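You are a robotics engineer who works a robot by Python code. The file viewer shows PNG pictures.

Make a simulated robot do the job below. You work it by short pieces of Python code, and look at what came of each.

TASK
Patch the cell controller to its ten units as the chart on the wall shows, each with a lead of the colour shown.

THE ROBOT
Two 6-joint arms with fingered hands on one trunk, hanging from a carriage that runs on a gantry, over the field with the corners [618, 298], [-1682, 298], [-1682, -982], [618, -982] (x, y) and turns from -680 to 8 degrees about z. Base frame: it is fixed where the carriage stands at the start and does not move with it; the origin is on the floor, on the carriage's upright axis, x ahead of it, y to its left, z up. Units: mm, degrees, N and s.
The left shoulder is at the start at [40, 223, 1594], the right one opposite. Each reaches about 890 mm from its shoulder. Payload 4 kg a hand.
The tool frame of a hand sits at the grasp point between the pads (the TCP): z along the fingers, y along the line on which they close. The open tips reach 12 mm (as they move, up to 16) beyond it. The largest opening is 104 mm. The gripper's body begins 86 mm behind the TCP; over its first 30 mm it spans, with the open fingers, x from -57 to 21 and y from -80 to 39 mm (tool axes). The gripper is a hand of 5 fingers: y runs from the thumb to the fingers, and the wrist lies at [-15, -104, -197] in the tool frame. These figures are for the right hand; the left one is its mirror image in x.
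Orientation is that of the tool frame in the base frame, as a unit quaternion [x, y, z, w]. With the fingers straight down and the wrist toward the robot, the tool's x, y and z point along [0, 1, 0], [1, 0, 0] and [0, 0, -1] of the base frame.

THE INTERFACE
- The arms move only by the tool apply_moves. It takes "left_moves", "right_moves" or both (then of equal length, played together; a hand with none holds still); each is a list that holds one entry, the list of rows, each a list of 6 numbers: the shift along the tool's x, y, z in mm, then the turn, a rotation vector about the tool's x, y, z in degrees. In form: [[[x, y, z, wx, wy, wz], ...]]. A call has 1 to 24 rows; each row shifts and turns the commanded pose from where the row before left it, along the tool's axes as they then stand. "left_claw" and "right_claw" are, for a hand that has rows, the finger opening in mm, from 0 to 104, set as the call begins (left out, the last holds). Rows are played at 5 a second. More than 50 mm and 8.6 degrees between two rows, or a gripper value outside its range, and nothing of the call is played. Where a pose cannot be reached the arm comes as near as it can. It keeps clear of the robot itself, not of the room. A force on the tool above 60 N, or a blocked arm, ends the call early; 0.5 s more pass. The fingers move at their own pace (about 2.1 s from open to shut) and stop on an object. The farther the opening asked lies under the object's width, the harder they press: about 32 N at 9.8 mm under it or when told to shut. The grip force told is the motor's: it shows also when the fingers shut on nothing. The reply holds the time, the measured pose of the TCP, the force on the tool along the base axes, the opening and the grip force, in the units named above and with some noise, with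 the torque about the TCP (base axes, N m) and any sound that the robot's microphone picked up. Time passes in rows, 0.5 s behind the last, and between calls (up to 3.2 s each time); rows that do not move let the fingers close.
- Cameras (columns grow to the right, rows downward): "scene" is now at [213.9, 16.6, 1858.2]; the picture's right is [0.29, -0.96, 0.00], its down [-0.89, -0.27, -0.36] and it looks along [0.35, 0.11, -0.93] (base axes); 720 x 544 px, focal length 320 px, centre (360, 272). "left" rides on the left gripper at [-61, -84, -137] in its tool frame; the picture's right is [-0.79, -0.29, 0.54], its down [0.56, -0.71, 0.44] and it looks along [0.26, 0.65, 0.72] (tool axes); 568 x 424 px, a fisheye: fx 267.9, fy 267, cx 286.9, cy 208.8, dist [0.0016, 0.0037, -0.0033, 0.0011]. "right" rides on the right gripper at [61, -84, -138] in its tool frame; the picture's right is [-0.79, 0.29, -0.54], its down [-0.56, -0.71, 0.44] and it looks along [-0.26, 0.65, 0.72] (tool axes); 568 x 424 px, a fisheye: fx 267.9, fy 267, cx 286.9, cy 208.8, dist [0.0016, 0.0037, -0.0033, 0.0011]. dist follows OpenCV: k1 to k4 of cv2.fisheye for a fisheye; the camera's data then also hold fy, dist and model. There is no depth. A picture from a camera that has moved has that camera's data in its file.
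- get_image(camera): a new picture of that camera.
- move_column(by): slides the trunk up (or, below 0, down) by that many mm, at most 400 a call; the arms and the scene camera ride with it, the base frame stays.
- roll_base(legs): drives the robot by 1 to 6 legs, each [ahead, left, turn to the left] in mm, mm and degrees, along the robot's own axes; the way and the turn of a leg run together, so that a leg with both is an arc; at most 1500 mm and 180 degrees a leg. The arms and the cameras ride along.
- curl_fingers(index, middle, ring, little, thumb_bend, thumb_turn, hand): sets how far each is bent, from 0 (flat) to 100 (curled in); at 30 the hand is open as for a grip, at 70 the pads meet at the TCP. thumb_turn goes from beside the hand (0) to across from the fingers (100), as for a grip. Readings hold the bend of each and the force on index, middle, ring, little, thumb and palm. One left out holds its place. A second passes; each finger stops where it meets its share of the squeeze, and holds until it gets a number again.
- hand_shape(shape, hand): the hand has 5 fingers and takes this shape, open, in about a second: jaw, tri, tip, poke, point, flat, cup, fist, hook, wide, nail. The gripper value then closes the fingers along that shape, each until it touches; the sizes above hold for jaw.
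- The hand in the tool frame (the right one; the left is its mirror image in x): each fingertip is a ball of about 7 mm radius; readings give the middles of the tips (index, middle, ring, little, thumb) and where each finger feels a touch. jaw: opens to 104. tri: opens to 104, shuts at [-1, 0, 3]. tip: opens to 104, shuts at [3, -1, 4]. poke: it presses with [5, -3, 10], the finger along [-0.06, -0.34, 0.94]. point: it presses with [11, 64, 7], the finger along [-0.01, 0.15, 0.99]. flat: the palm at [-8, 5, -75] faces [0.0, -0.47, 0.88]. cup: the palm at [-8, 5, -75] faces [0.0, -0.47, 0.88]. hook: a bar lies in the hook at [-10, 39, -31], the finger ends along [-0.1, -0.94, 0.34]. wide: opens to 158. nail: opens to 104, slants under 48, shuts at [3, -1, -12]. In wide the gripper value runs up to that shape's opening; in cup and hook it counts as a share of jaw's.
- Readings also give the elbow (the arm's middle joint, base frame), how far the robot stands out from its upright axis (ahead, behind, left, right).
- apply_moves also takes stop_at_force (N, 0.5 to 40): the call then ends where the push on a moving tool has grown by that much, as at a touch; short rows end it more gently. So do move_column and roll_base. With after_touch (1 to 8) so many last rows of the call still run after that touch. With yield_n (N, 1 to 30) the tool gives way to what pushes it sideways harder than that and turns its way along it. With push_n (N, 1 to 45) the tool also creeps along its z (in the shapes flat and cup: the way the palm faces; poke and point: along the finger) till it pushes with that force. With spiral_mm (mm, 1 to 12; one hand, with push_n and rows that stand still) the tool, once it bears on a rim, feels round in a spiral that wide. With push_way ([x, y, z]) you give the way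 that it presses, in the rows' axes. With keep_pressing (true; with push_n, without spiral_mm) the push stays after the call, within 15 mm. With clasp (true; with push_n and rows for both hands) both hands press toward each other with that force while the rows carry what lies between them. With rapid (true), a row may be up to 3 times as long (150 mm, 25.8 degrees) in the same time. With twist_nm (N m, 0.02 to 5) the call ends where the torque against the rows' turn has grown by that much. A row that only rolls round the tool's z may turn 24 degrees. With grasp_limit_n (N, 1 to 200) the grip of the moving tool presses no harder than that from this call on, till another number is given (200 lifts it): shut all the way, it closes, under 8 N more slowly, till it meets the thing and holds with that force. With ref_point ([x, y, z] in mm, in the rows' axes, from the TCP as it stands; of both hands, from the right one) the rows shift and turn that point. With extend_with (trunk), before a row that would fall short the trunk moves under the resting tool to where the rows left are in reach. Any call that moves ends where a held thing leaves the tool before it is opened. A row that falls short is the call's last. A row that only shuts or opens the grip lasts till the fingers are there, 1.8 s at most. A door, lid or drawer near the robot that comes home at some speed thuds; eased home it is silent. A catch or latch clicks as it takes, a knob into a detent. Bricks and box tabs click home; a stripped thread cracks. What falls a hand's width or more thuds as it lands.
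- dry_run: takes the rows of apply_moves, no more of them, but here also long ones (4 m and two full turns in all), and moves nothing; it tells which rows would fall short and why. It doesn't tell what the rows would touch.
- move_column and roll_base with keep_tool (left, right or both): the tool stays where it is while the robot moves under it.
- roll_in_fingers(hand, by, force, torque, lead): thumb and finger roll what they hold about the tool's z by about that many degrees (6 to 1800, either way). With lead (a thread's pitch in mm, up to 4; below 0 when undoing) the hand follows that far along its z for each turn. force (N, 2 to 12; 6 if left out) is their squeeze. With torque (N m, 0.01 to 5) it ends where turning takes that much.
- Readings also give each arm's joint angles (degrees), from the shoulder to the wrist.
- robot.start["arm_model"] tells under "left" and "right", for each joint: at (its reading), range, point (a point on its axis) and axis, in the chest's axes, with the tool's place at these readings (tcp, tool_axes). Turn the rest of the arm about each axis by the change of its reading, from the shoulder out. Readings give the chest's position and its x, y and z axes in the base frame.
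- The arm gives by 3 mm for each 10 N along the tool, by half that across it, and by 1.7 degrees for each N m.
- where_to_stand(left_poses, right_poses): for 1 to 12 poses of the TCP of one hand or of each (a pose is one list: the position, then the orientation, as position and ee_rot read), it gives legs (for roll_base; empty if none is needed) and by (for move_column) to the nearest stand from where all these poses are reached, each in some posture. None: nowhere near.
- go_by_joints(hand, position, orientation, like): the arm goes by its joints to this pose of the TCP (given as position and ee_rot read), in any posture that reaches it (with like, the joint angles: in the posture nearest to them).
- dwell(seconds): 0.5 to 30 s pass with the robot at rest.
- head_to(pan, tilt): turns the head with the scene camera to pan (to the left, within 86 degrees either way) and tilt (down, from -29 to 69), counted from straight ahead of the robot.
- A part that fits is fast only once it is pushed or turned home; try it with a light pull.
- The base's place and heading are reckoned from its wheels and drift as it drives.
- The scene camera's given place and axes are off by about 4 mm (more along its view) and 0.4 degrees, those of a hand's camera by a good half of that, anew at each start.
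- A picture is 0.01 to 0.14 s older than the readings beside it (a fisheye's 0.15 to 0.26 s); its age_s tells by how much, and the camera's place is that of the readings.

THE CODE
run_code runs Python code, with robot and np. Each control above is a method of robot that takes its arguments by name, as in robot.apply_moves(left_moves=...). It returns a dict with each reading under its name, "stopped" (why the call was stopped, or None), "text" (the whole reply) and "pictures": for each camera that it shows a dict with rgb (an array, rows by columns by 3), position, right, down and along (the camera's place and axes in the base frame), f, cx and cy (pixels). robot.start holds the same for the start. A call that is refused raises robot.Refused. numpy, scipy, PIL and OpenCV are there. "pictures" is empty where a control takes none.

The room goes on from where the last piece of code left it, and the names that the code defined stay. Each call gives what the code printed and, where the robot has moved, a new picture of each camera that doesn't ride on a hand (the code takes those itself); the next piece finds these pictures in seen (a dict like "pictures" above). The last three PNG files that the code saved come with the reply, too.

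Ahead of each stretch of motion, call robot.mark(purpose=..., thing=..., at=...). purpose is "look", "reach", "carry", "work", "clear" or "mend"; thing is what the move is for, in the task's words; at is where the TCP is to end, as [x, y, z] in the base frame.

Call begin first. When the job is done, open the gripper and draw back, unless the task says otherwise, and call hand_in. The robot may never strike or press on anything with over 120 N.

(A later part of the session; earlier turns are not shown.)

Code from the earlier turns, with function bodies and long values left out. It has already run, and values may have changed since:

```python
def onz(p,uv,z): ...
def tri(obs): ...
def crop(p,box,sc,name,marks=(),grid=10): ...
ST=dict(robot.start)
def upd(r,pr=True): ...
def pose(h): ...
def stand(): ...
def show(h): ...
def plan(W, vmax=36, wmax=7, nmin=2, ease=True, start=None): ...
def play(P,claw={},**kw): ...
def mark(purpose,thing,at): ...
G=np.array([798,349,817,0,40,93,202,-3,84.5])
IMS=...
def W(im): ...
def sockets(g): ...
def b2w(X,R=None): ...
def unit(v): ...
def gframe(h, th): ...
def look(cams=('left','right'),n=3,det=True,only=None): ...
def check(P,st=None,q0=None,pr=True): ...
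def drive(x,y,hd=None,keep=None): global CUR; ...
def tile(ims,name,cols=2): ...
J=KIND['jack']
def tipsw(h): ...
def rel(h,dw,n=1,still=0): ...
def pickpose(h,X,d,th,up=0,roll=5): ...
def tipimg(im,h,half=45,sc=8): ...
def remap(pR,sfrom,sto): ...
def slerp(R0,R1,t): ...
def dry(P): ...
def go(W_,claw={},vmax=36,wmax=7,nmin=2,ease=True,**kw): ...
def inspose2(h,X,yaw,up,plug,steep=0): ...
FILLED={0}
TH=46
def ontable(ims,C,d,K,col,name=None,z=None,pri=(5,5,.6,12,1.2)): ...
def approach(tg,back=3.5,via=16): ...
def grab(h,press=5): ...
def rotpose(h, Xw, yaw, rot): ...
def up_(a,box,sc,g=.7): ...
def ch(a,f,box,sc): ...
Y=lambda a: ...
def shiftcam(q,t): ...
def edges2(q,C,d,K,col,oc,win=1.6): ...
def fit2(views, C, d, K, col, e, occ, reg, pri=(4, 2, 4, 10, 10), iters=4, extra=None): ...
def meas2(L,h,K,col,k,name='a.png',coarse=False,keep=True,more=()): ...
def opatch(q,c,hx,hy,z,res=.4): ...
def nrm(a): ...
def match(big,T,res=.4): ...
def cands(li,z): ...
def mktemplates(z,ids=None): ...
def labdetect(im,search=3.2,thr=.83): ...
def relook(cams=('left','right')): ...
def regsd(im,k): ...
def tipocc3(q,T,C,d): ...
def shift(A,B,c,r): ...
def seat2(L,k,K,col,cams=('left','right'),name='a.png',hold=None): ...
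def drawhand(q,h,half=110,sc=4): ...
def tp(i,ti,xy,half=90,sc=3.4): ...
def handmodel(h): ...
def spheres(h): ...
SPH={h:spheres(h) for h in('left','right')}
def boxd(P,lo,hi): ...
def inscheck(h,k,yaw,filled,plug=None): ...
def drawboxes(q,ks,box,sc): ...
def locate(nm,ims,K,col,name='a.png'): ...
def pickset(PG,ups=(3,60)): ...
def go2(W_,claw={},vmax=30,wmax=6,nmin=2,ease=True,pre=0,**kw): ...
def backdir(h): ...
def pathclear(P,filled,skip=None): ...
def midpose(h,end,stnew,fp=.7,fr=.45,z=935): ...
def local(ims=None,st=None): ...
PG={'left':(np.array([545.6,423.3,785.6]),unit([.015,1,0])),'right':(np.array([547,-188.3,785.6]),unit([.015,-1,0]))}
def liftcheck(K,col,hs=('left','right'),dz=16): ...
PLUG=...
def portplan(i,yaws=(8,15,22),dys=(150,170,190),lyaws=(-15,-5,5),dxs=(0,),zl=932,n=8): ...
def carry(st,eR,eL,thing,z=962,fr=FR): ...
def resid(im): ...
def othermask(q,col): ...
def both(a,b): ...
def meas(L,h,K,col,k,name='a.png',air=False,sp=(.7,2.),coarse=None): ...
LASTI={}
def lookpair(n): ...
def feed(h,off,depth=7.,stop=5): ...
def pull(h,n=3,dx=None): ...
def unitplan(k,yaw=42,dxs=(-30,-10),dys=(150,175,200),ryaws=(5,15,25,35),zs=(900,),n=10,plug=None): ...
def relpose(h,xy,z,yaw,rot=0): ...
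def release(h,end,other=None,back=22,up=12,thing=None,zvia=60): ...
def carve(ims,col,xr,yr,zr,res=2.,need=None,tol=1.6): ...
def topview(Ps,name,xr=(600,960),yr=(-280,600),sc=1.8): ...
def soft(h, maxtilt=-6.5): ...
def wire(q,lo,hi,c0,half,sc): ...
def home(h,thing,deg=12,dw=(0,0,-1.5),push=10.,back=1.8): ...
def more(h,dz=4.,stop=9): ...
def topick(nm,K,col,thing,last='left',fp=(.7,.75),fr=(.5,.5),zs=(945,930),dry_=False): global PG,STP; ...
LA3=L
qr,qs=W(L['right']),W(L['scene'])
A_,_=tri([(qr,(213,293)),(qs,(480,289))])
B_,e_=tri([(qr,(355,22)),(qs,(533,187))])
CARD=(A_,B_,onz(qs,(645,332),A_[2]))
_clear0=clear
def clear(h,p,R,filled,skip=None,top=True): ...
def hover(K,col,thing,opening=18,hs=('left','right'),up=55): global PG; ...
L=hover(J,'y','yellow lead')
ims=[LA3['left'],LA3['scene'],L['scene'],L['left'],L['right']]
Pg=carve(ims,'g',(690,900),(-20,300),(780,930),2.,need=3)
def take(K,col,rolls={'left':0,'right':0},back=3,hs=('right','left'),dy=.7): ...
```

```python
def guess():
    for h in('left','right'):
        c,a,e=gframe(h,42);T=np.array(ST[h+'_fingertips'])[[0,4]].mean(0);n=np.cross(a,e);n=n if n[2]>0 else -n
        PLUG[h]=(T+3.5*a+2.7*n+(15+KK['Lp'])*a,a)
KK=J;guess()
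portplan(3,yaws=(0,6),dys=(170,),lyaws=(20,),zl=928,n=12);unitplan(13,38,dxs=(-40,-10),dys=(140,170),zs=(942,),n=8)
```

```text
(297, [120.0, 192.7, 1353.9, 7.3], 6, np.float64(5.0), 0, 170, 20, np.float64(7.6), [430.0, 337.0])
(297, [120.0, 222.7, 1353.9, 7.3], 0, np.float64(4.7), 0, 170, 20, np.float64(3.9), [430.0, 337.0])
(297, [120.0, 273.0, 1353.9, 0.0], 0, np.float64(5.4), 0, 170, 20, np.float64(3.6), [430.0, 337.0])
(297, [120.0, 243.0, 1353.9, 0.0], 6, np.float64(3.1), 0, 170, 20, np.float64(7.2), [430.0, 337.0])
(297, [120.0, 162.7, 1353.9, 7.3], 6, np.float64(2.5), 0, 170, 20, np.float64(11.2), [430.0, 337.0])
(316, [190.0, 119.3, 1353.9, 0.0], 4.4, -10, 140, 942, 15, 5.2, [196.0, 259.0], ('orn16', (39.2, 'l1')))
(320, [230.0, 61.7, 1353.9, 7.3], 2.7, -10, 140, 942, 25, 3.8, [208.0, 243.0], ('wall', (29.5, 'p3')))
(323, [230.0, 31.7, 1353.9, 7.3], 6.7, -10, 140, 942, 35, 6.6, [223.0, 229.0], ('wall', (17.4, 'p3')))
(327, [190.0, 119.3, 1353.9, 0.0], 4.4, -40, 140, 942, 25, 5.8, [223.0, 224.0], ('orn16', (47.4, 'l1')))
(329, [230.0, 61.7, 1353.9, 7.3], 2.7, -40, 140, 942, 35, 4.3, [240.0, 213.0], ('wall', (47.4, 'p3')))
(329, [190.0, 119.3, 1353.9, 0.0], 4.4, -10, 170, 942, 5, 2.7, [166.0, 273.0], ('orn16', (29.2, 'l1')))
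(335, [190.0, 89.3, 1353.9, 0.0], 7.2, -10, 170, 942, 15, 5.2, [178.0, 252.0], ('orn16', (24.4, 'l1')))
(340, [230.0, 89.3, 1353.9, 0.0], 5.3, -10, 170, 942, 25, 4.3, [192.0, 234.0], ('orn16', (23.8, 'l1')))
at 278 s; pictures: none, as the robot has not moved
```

```python
def arrive(K,col,ks):
    L=relook(('left','right','scene'));I=[]
    for h,k in zip(('left','right'),ks):
        show(h)
        if k is not None: meas(L,h,K,col,k,None,air=True);meas(L,h,K,col,k,None,air=True,coarse=False);I+=LASTI[h]
    tile(I,'a.png');tile([crop(L[c]['p'],(0,0,568,424),1.7,None,grid=50) for c in('left','right')],'b.png');return L
ST2=(120,250,stand()[2],0);X=sockets(G)
eR=inspose2('right',X[3],5,7,PLUG['right']);eL=rotpose('left',(795,393,928),20,0)
ok=carry(ST2,eR,eL,'yellow lead to controller port 4')
L=arrive(J,'y',(13,3))
```

```text
chk right rows 20 err 0.0 margin 2.7 dq 11 minq6 45 [ 34.89 -11.61  64.91  25.73 -60.3   21.59]
 chk left rows 20 err 0.0 margin 1.6 dq 9 minq6 44 [ 25.89  -7.95  78.4    6.7  -56.22  45.57]
t 282.2 stopped None left joints allow a turn about the tool's z of: [90.0, -100.0] | right joints allow a turn about the tool's z of: [70.0, -50.0]
right p [639.9, 101.4, 950.7] F [0.6, -0.4, -0.6] w 8.3 gf 5.1 ff [4.6, 0.1, 0.0, 0.0, 4.8, 0.1] q [ 34.6 -11.8  65.1  25.6 -59.9  21.4]
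left p [644.1, 259.4, 950.7] F [-0.3, -0.4, -0.5] w 6.8 gf 5.2 ff [4.5, 0.0, 0.0, 0.1, 4.5, 0.0] q [ 26.   -8.2  78.1   6.3 -56.   45.5]
t 284.4 stopped None 
stand [ 121.2   253.8  1353.6    -0.33]
[(5, 9, 0.4, [-0.4, 0.03, -0.13]), (2, 8, 0.38, [0.5, 0.2, 0.36]), (6, 0, 0.18, [0.02, -0.02, 0.04])]
left p [800.2, 386.0, 949.2] F [0.0, 0.4, 0.3] w 6.8 gf 5.4 ff [4.5, 0.0, 0.0, 0.1, 4.4, 0.0] q [ 25.9  -8.2  78.2   6.2 -56.1  45.5]
left tip-socket [-87.01 102.02 107.05] sd [0.36 0.45 0.36] lean [2.89 5.52] | along 6.5 below 3.1 tilt n -4.0 e 4.3 rms 0.81 [20, 37]
left tip-socket [-87.03 101.97 107.06] sd [0.36 0.45 0.37] lean [2.86 5.42] | along 6.5 below 3.1 tilt n -3.9 e 4.3 rms 0.83 [19, 37]
right p [795.0, 228.7, 949.1] F [0.7, 0.5, 0.2] w 8.3 gf 5.3 ff [4.6, 0.0, 0.0, 0.0, 4.8, 0.0] q [ 34.5 -11.8  65.2  25.5 -59.9  21.4]
right tip-socket [  2.42  -0.51 110.28] sd [0.25 0.32 0.26] lean [ 3.83 -0.8 ] | along 1.5 below 1.5 tilt n -5.0 e 3.5 rms 0.68 [25, 33]
right tip-socket [  2.44  -0.51 110.29] sd [0.25 0.32 0.26] lean [ 3.88 -0.8 ] | along 1.5 below 1.5 tilt n -5.0 e 3.5 rms 0.68 [25, 33]
at 285 s; pictures: scene, a.png, b.png
```

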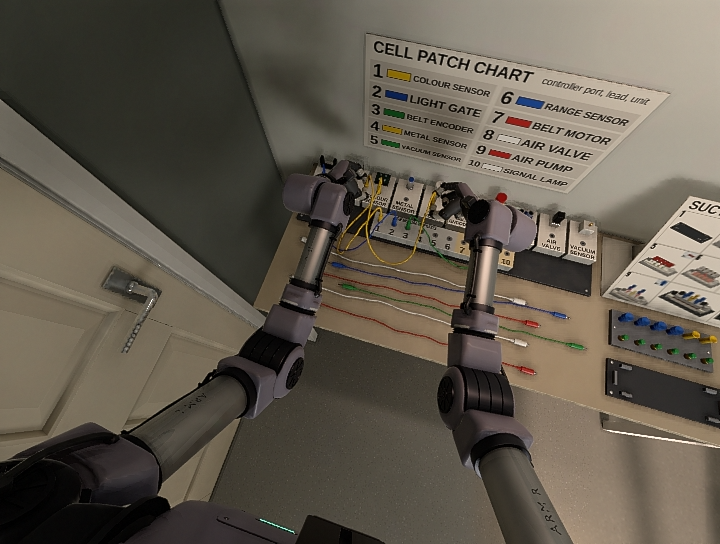

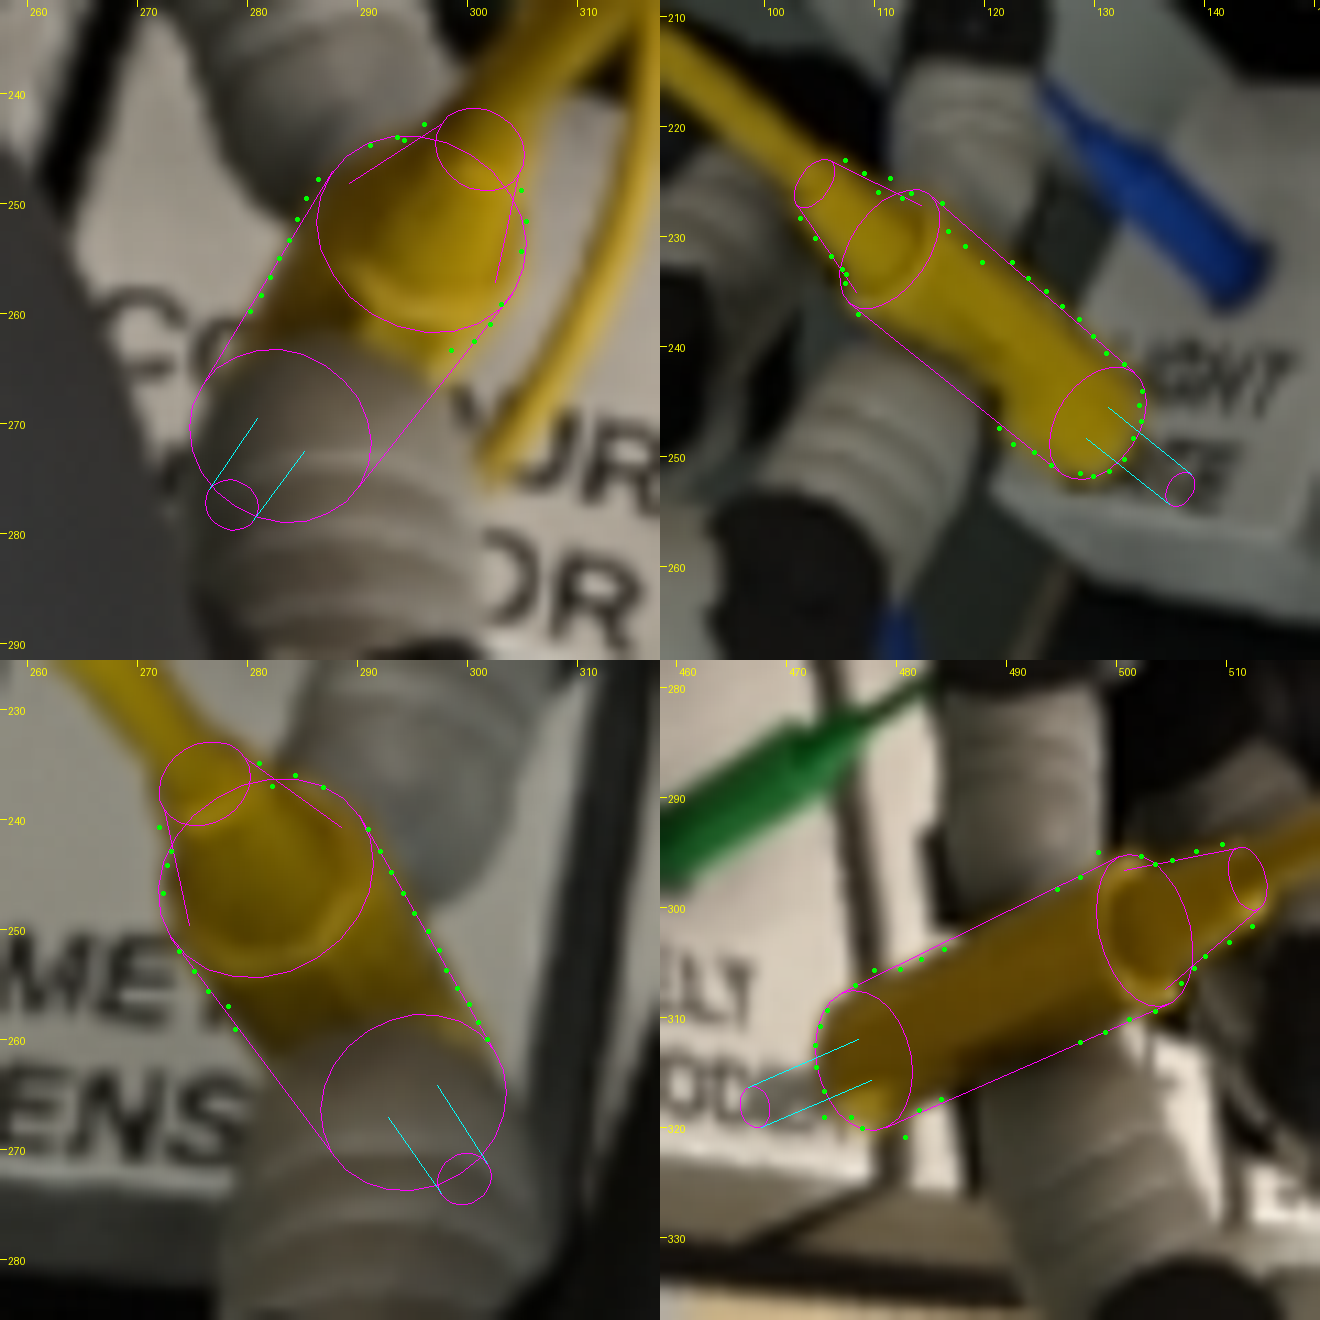

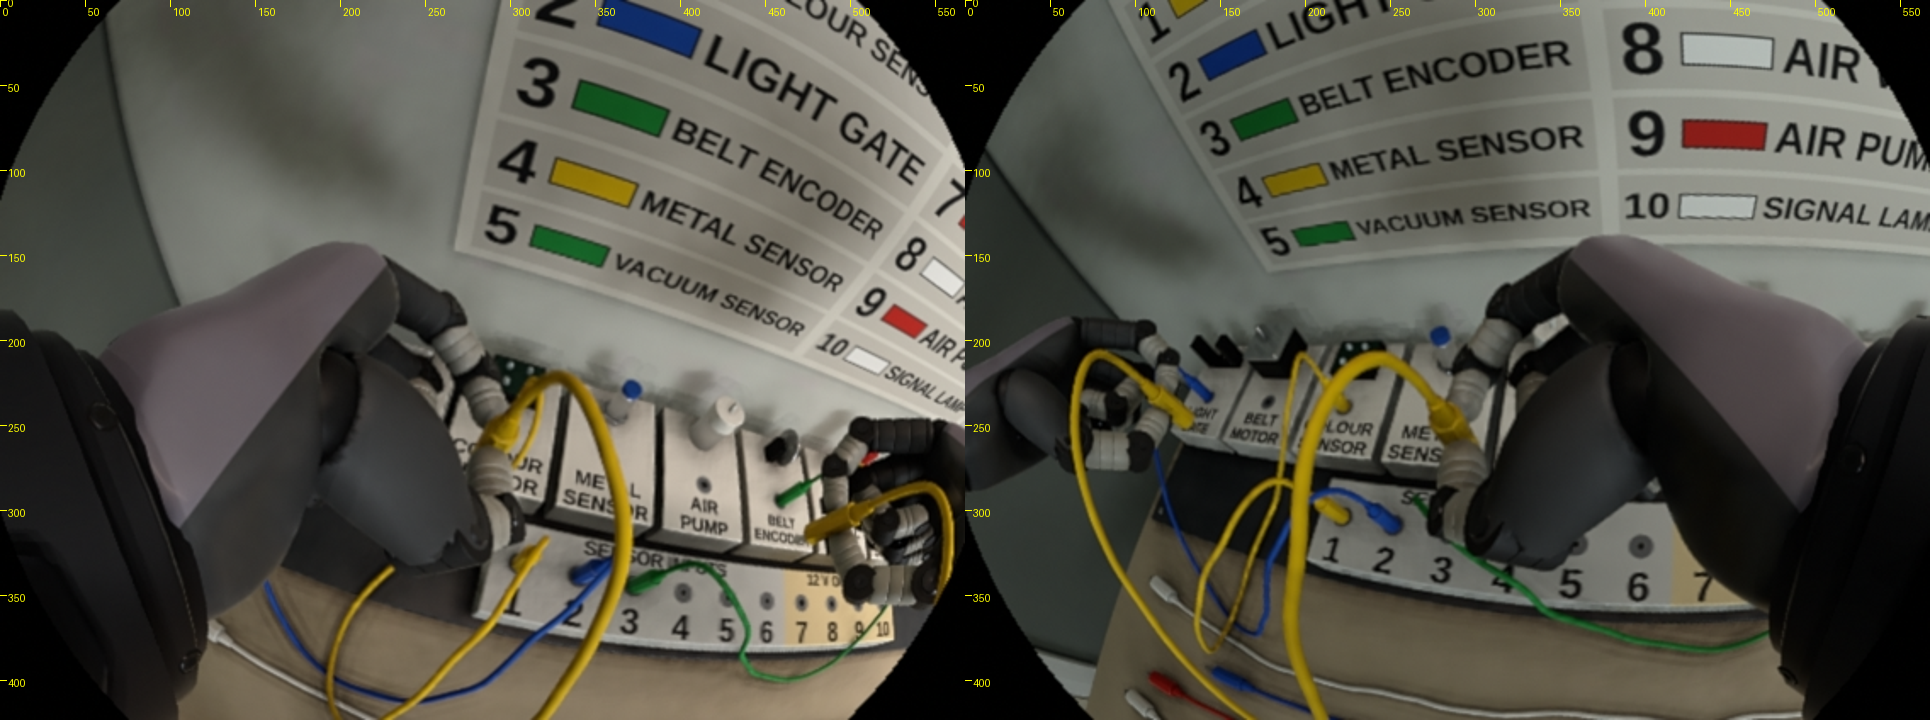

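```python
Pg=carve([L['left'],L['right'],L['scene']],'g',(720,820),(120,280),(790,925),1.5,need=2,tol=1.1)
Pg3=carve([L['left'],L['right'],L['scene']],'g',(720,820),(120,280),(790,925),1.5,need=3,tol=1.6)
for y in range(270,130,-10):
    m=np.abs(Pg3[:,1]-y)<2
    if m.any(): print(y,Pg3[m].mean(0),Pg3[m].std(0))
P_,Rr_,N_=SPH['right'];pw,Rw=b2w(*inspose2('right',X[3],5,0,PLUG['right']));Pw=P_@Rw.T+pw
topview([(Pg3,(0,255,0)),(Pw,(255,255,255))],'a.png',xr=(650,900),yr=(0,400),sc=3)
```

```text
270 [796.05 269.36 854.63] [1.4  1.01 7.87]
260 [792.47 260.31 877.47] [ 2.13  0.75 24.66]
250 [783.35 249.87 900.22] [2.15 0.74 3.02]
230 [769.12 230.24 892.35] [2.11 0.75 3.38]
220 [763.9  219.73 885.53] [1.77 0.75 2.86]
210 [760.12 210.25 876.84] [2.75 1.19 2.73]
200 [754.35 200.11 862.24] [2.83 0.74 4.12]
190 [748.14 189.74 848.27] [2.26 0.75 4.39]
180 [747.22 180.11 837.4 ] [2.43 1.22 5.24]
170 [745.6  170.21 828.04] [2.6  0.75 5.47]
160 [743.33 159.78 820.32] [2.69 0.75 6.42]
150 [740.42 149.93 814.62] [2.75 1.22 7.91]
140 [738.3  140.24 808.55] [2.42 0.75 9.4 ]
at 285 s; pictures: a.png
```

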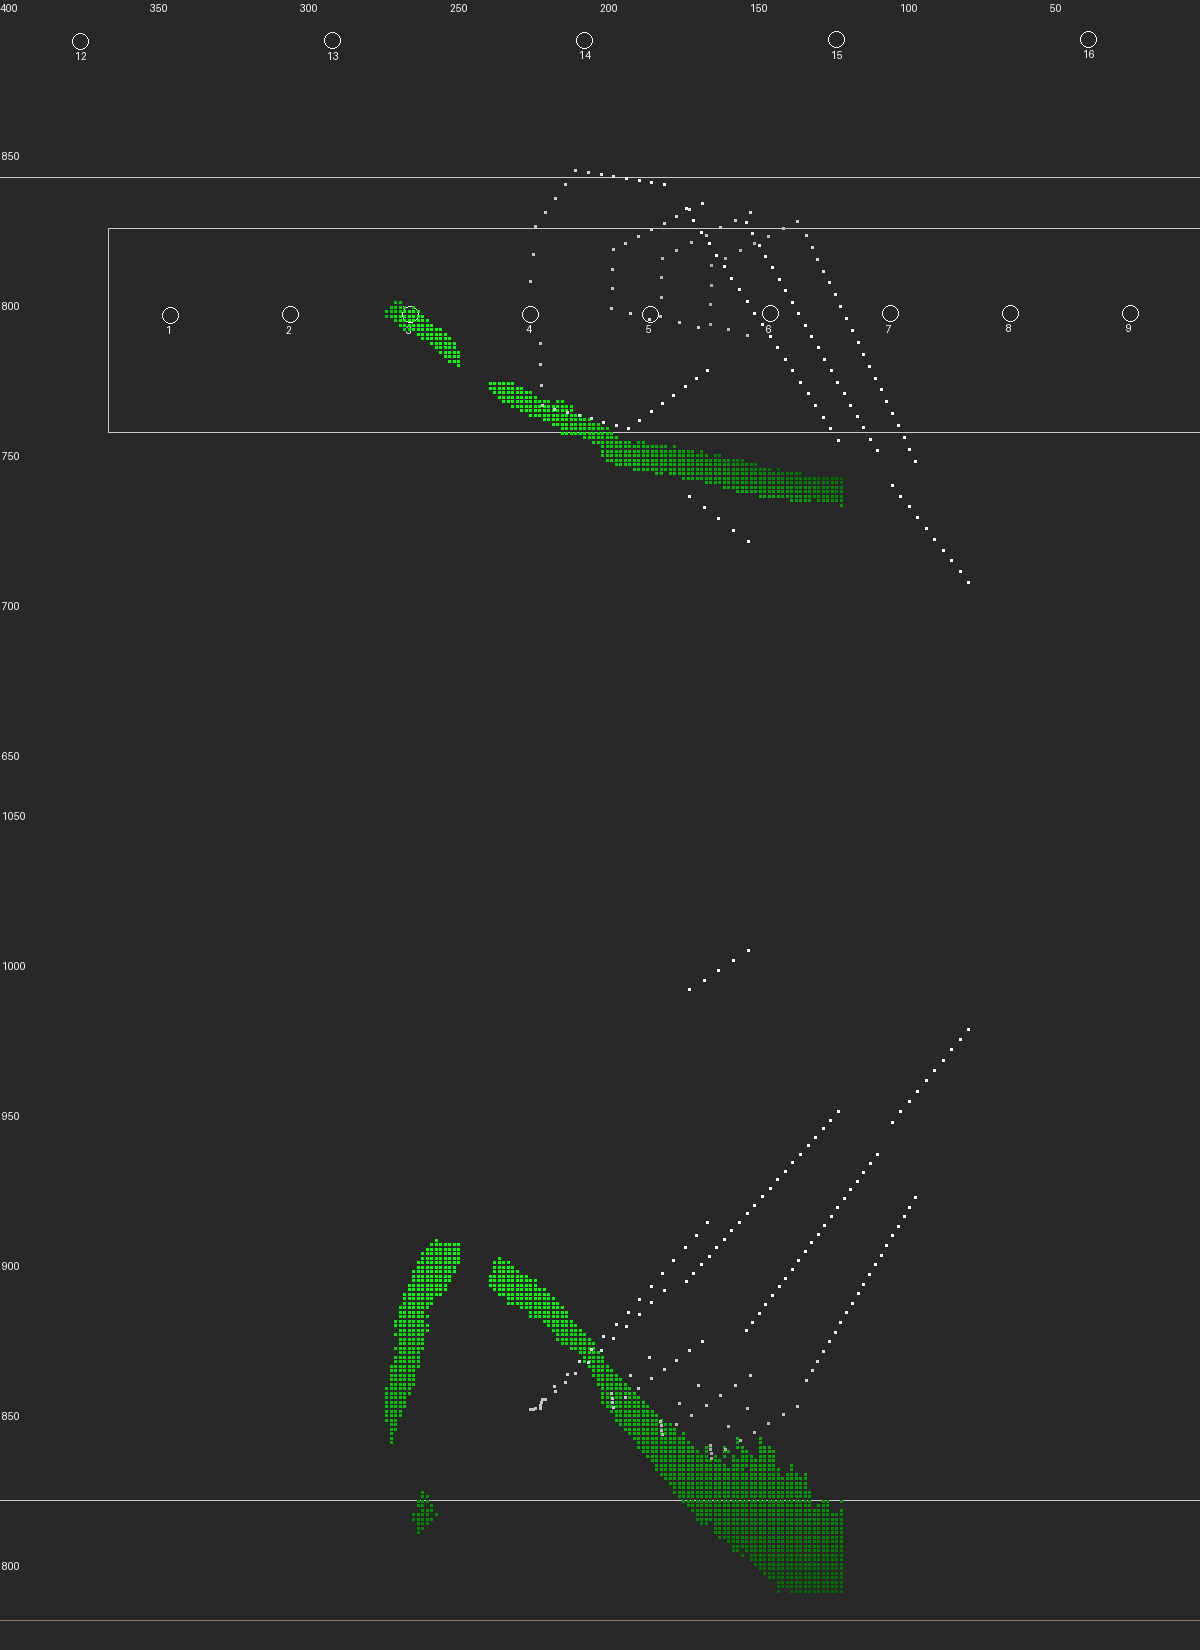

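```python
def toport(i,yaw,eL,vias=(((0,0),40),),up=5,K=None):
    X=sockets(G);pl=soft('right');eR=inspose2('right',X[i],yaw,up,pl)
    WR=[inspose2('right',X[i]+[v[0],v[1],0],yaw,u,pl) for v,u in vias]+[eR];p,R=pose('left');n=len(WR)
    WL=[(p+(eL[0]-p)*s,slerp(R,eL[1],s)) for s in np.linspace(0,1,n+1)[1:]**.7]
    Wp={'right':WR,'left':WL};pathclear(plan(Wp,20,5),FILLED,i)
    r=go2(Wp,vmax=20,wmax=5);show('right');return r
toport(3,6,rotpose('left',(797,393,930),20,0),vias=(((20,0),62),((18,0),20)))
L=relook();off,dw=meas(L,'right',J,'y',3);tile([crop(L[c]['p'],(0,0,568,424),1.7,None,grid=50) for c in('left','right')],'b.png')
```

```text
clear right ('ctrl', (9.7, 'l1'), 8)
 clear left ('plug0', (74.5, 't2'), 8)
 chk right rows 8 err 8.3 margin -0.7 dq 15 minq6 40 [ 47.3   -8.29  25.64  42.65 -41.74   2.93]
 chk left rows 8 err 0.0 margin 5.7 dq 1 minq6 51 [ 25.46  -7.59  73.32   7.32 -50.68  44.96]
DRY {'right hand would fall short': 'row 6 (row 6: the arm is stretched; short by 16.0 mm and 0.0 degrees; another posture of the arm reaches the last pose; with extend_with the robot looks for a place from which the rows are in reach)'}
Traceback (most recent call last):
  File "code147", line 7, in <module>
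    toport(3,6,rotpose('left',(797,393,930),20,0),vias=(((20,0),62),((18,0),20)))
    ~~~~~~^^^^^^^^^^^^^^^^^^^^^^^^^^^^^^^^^^^^^^^^^^^^^^^^^^^^^^^^^^^^^^^^^^^^^^^
  File "code147", line 6, in toport
    r=go2(Wp,vmax=20,wmax=5);show('right');return r
  File "code113", line 3, in go2
    if not dry(P): raise RuntimeError('unreachable')
                   ^^^^^^^^^^^^^^^^^^^^^^^^^^^^^^^^^
RuntimeError: unreachable
at 285 s; pictures: scene
```

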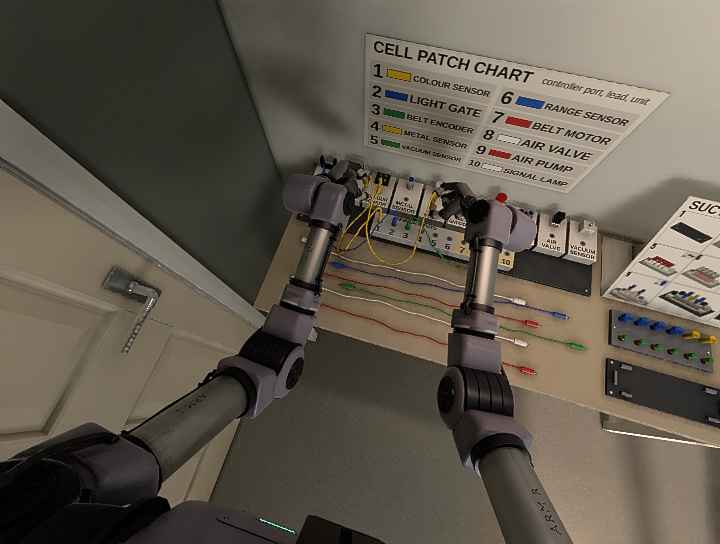

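```python
st=stand();drive(st[0]+25,st[1]);L=relook(('left','right','scene'))
toport(3,6,rotpose('left',(797,393,930),20,0),vias=(((21,0),62),((18,0),20)))
L=relook();off,dw=meas(L,'right',J,'y',3);tile([crop(L[c]['p'],(0,0,568,424),1.7,None,grid=50) for c in('left','right')],'b.png')
```

```text
t 285.8 stopped None 
stand [ 145.4   254.1  1354.5    -0.33]
[(6, 12, 0.62, [-0.0, 0.62, -0.61]), (3, 10, 0.46, [0.13, -0.26, 0.95]), (7, 0, 0.2, [0.02, -0.05, 0.03])]
 clear right ('ctrl', (9.7, 'l1'), 8)
 clear left ('plug0', (74.5, 't2'), 8)
 chk right rows 8 err 0.0 margin 5.3 dq 6 minq6 47 [ 36.21  -9.31  45.18  35.38 -48.48  10.43]
 chk left rows 8 err 0.0 margin 4.4 dq 1 minq6 53 [ 21.16  -8.23  79.68   6.74 -52.83  44.69]
t 288.1 stopped None left joints allow a turn about the tool's z of: [90.0, -100.0] | right joints allow a turn about the tool's z of: [50.0, -20.0]
right p [795.8, 228.6, 847.0] F [-0.7, 0.3, 0.1] w 8.2 gf 5.7 ff [4.7, 0.0, 0.0, 0.0, 4.8, 0.1] q [ 36.1  -9.4  45.7  35.  -48.7  10.9]
[(5, 4, 0.33, [0.06, -0.46, 0.14]), (0, 0, 0.0, [0.0, 0.0, 0.0])]
right tip-socket [ 3.53 -0.4   7.61] sd [0.39 0.44 0.41] lean [ 0.67 -0.8 ] | along 0.4 below 1.7 tilt n -5.8 e 4.1 rms 1.10 [23, 22]
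   by the in-air lie [1.2  0.34 5.97] | rear moved px [1.36 2.31] tips moved [0. 0. 0. 0. 0. 0.]
at 288 s; pictures: scene, a.png, b.png
```

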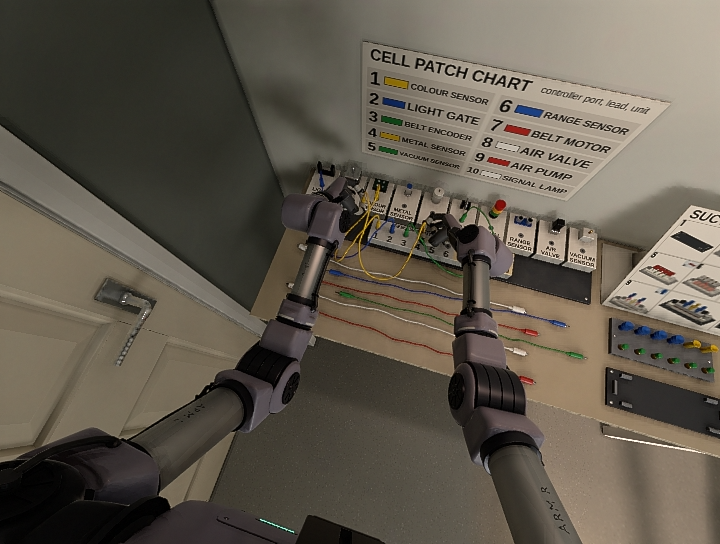

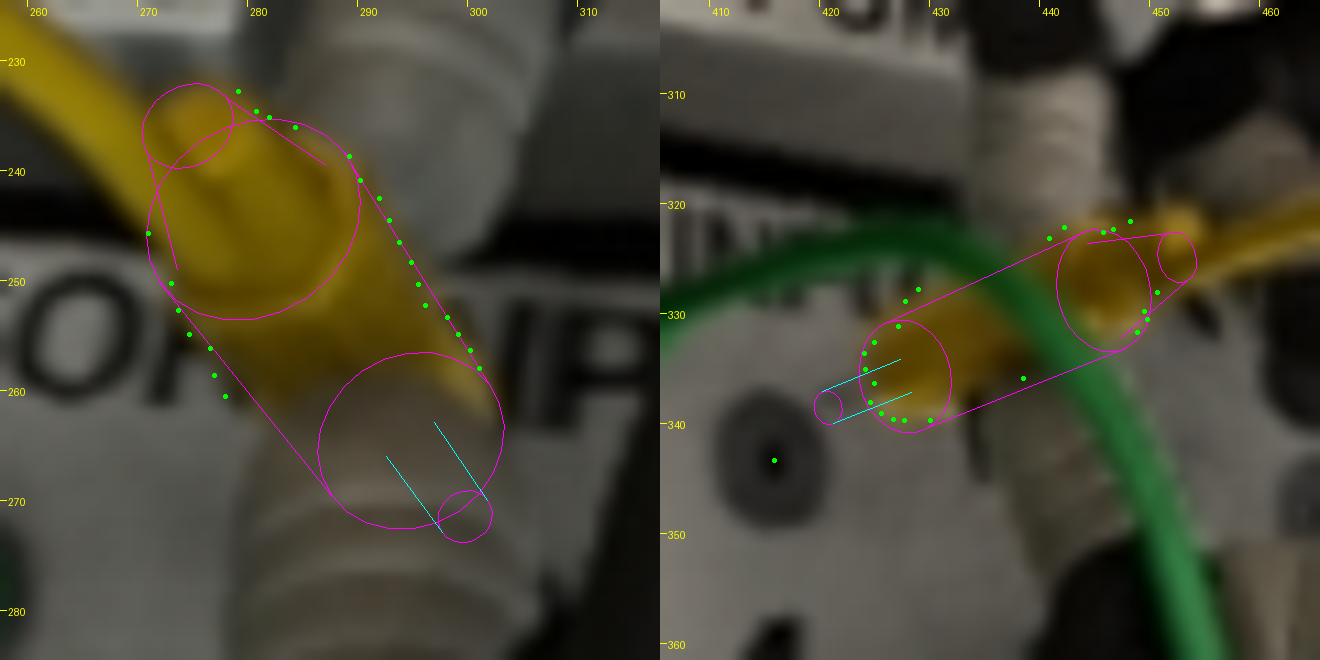

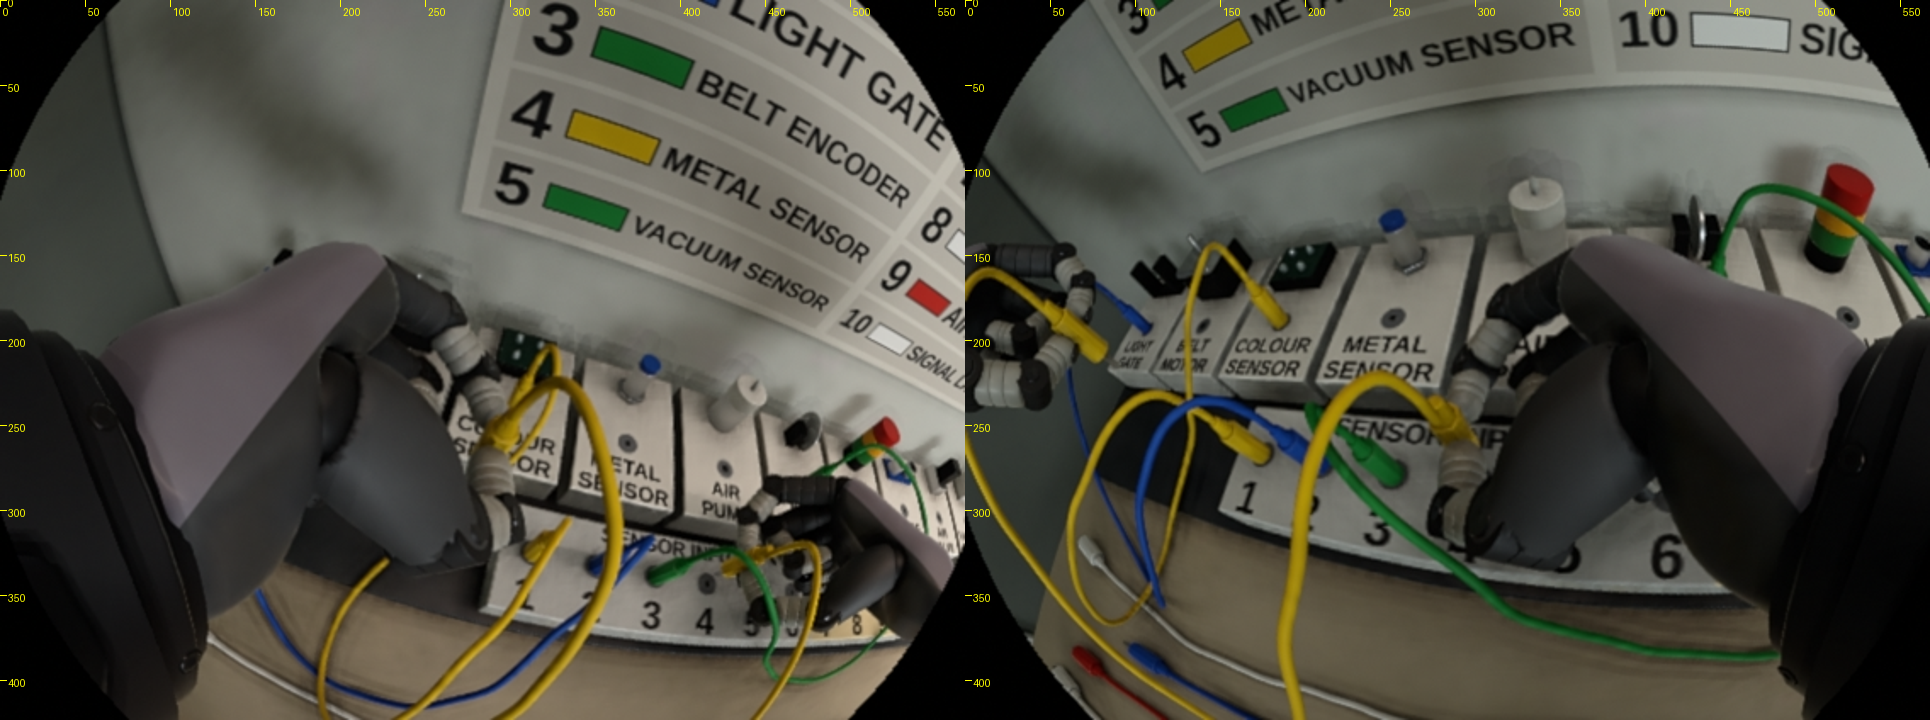

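```python
print([ (i['cam'],i['p'].get('age_s')) for i in IMS[-4:]])
for im in L.values(): IMS.remove(im) if False else None
IMS[:]=[i for i in IMS if not any(i is x for x in L.values())]
L=relook();off,dw=meas(L,'right',J,'y',3);print([i['p'].get('age_s') for i in L.values()])
```

```text
[('right', 0.229), ('scene', 0.044), ('left', 0.183), ('right', 0.226)]
[(5, 4, 0.4, [0.05, -0.47, 0.11]), (0, 0, 0.0, [0.0, 0.0, 0.0])]
right tip-socket [ 3.3  -0.65  7.51] sd [0.37 0.44 0.42] lean [ 0.5  -1.13] | along 0.6 below 1.5 tilt n -6.1 e 3.9 rms 1.18 [23, 22]
   by the in-air lie [1.18 0.34 5.97] | rear moved px [1.35 2.31] tips moved [0. 0. 0. 0. 0. 0.]
[0.183, 0.226]
at 288 s; pictures: a.png
```

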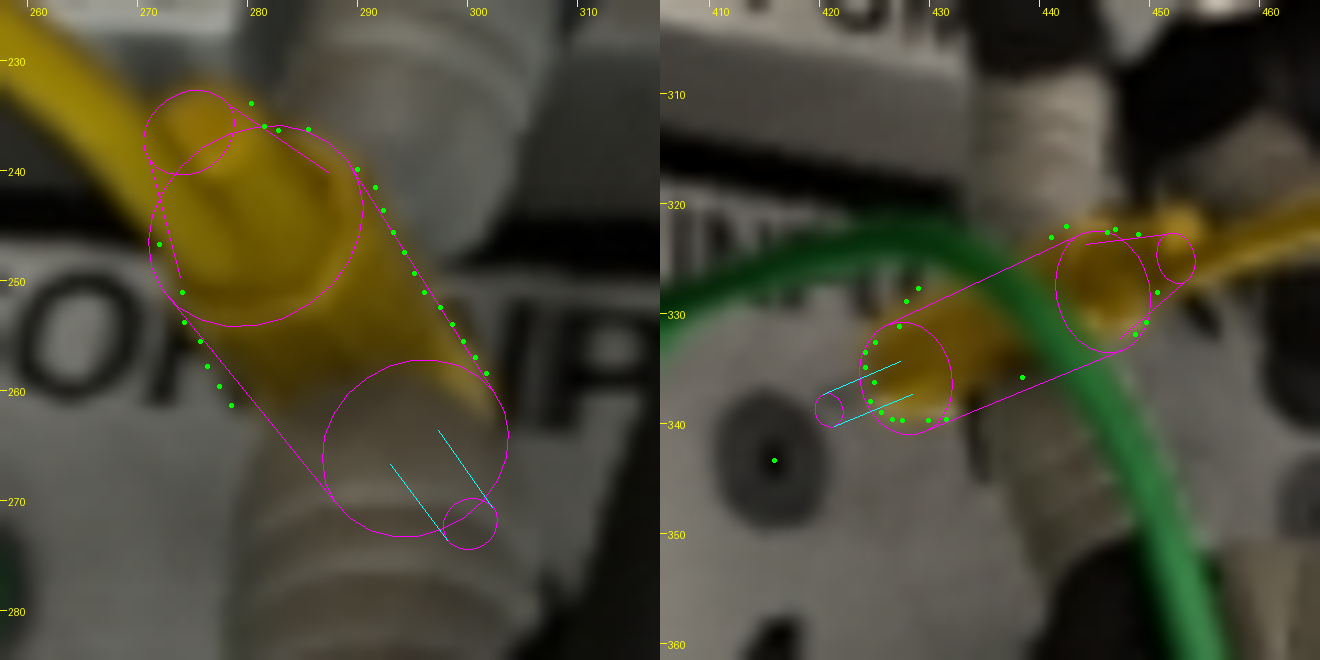

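```python
IMS[:]=[i for i in IMS if not any(i is x for x in L.values())]
def go2(W_,claw={},vmax=30,wmax=6,nmin=2,ease=True,pre=0,post=2,**kw):
    P=plan(W_,vmax,wmax,nmin,ease);check(P)
    if not dry(P): raise RuntimeError('unreachable')
    P={h:(np.array([ps[0]]*pre+list(ps)+[ps[-1]]*post),[Rs[0]]*pre+list(Rs)+[Rs[-1]]*post) for h,(ps,Rs) in P.items()}
    return play(P,claw,**kw)
upd(robot.dwell(seconds=.5));show('right')
L=relook();off,dw=meas(L,'right',J,'y',3)
```

```text
t 288.6 stopped None 
right p [796.3, 228.6, 847.3] F [0.1, -0.7, 0.0] w 8.2 gf 5.4 ff [4.6, 0.0, 0.0, 0.0, 4.8, 0.1] q [ 36.1  -9.4  45.7  35.  -48.7  10.9]
[(5, 4, 0.41, [-0.26, -0.05, 0.15]), (3, 7, 0.29, [0.33, -0.43, -0.2])]
right tip-socket [ 3.39 -0.89  7.23] sd [0.27 0.34 0.3 ] lean [ 1.57 -1.18] | along 1.0 below 1.3 tilt n -6.3 e 4.9 rms 0.71 [26, 24]
   by the in-air lie [ 2.12 -0.05  6.7 ] | rear moved px [-0.4   0.45] tips moved [0. 0. 0. 0. 0. 0.]
at 289 s; pictures: scene, a.png
```

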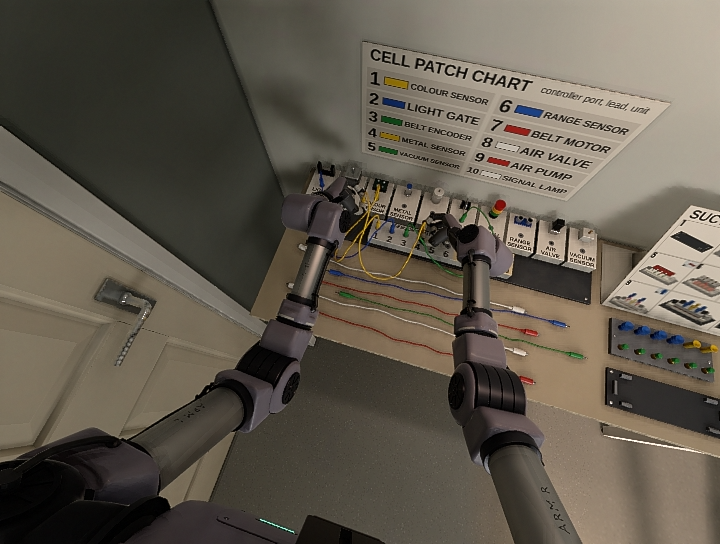

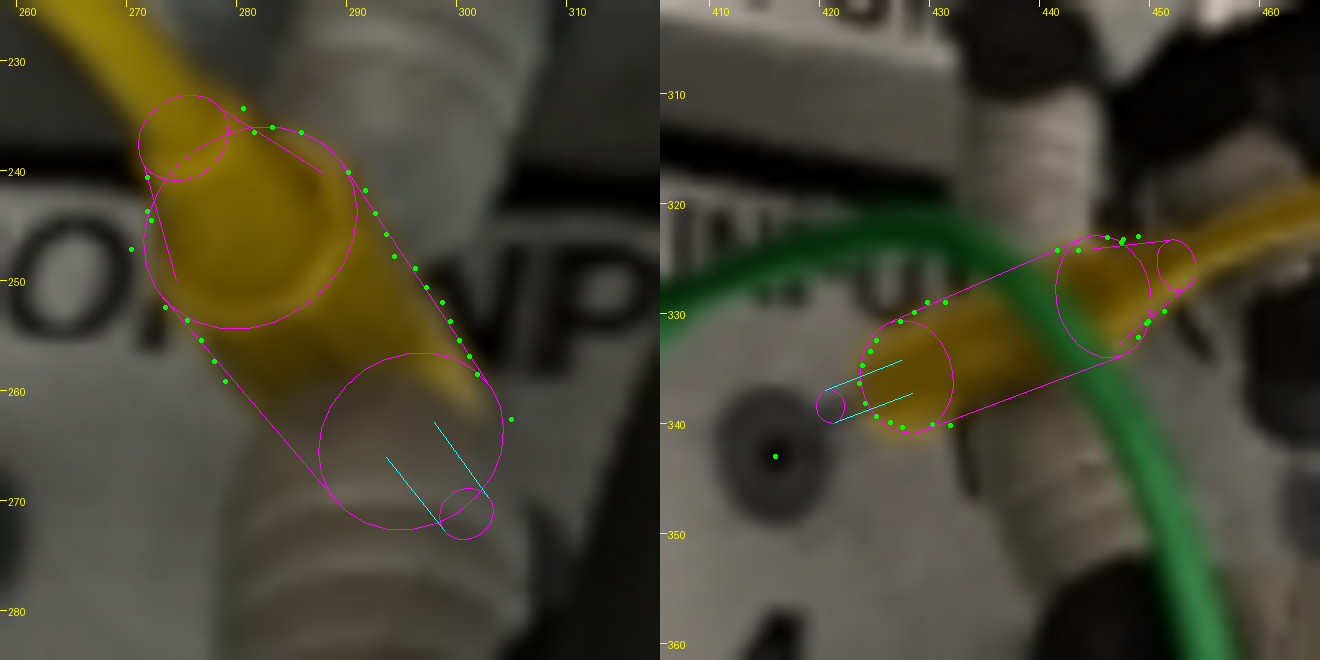

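```python
def nudge(h,off,up=2.8):
    d=np.array([-off[0],-off[1],up-off[2]]);r=upd(robot.apply_moves(**{h+'_moves':[rel(h,d,max(1,int(np.ceil(np.linalg.norm(d)/4))),2)]}));show(h)
nudge('right',(2.8,-.6,7.1))
L=relook();off,dw=meas(L,'right',J,'y',3)
```

```text
t 290.2 stopped None right joints allow a turn about the tool's z of: [50.0, -20.0]
right p [792.6, 229.4, 840.7] F [-0.3, 0.4, 0.1] w 8.2 gf 5.3 ff [4.6, 0.0, 0.0, 0.0, 4.8, 0.1] q [ 35.6  -9.5  45.6  35.1 -48.2  10.4]
[(5, 4, 0.37, [-0.23, -0.08, 0.14]), (3, 5, 0.58, [1.05, -0.34, 0.14])]
right tip-socket [-1.16  0.36  0.83] sd [0.33 0.4  0.37] lean [ 0.35 -0.18] | along 2.1 below 1.4 tilt n -5.1 e 3.8 rms 0.58 [25, 17]
   by the in-air lie [-1.43  0.45  1.4 ] | rear moved px [-0.01  0.56] tips moved [0. 0. 0. 0. 0. 0.]
at 290 s; pictures: scene, a.png
```

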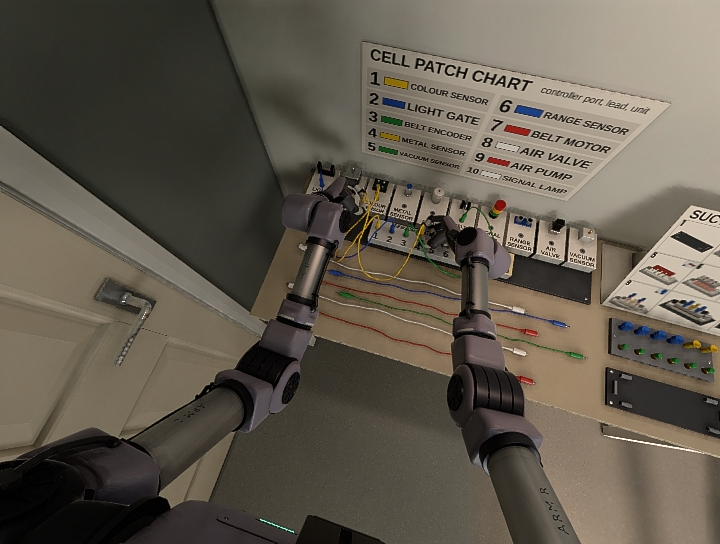

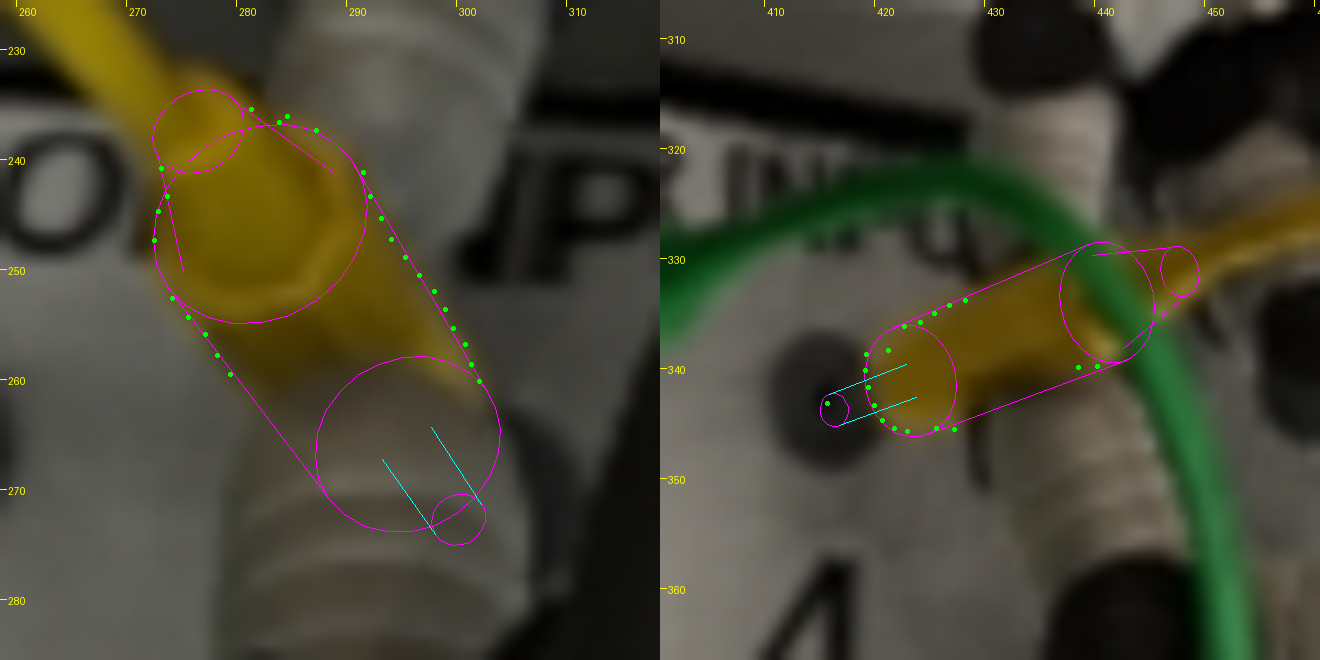

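```python
def feed(h,off,depth=7.,stop=5):
    z0=pose(h)[0][2];d0=float(np.clip(off[2]-2,0,2));dz=off[2]+depth-d0
    r=upd(robot.apply_moves(**{h+'_moves':[rel(h,(-off[0],-off[1],-d0),1,0)+rel(h,(0,0,-dz),6)]},stop_at_force=stop))
    show(h);print('went %.1f of %.1f'%(z0-pose(h)[0][2],dz+d0));return r
r=feed('right',(-.8,.3,1.1))
L=relook();off,dw=meas(L,'right',J,'y',3,sp=(1.5,4))
```

```text
t 292.1 stopped None right joints allow a turn about the tool's z of: [50.0, -10.0]
right p [793.2, 229.5, 833.4] F [-0.1, 0.0, 2.5] w 7.9 gf 12.4 ff [6.9, 0.1, 0.0, 0.1, 6.8, 0.0] q [ 36.8  -9.2  42.   36.8 -46.3   8.5]
went 7.3 of 8.1
[(5, 4, 0.3, [-0.74, -0.37, 0.14]), (3, 6, 0.4, [-0.09, 0.01, 0.27])]
right tip-socket [ 0.7  -0.24 -6.47] sd [0.32 0.34 0.39] lean [ 2.21 -2.01] | along 0.9 below 1.5 tilt n -7.2 e 5.6 rms 0.54 [26, 23]
   by the in-air lie [-0.31  0.57 -6.14] | rear moved px [-1.54  1.46] tips moved [-0.9  0.2  1.4  0.   0.   0. ]
at 292 s; pictures: scene, a.png
```

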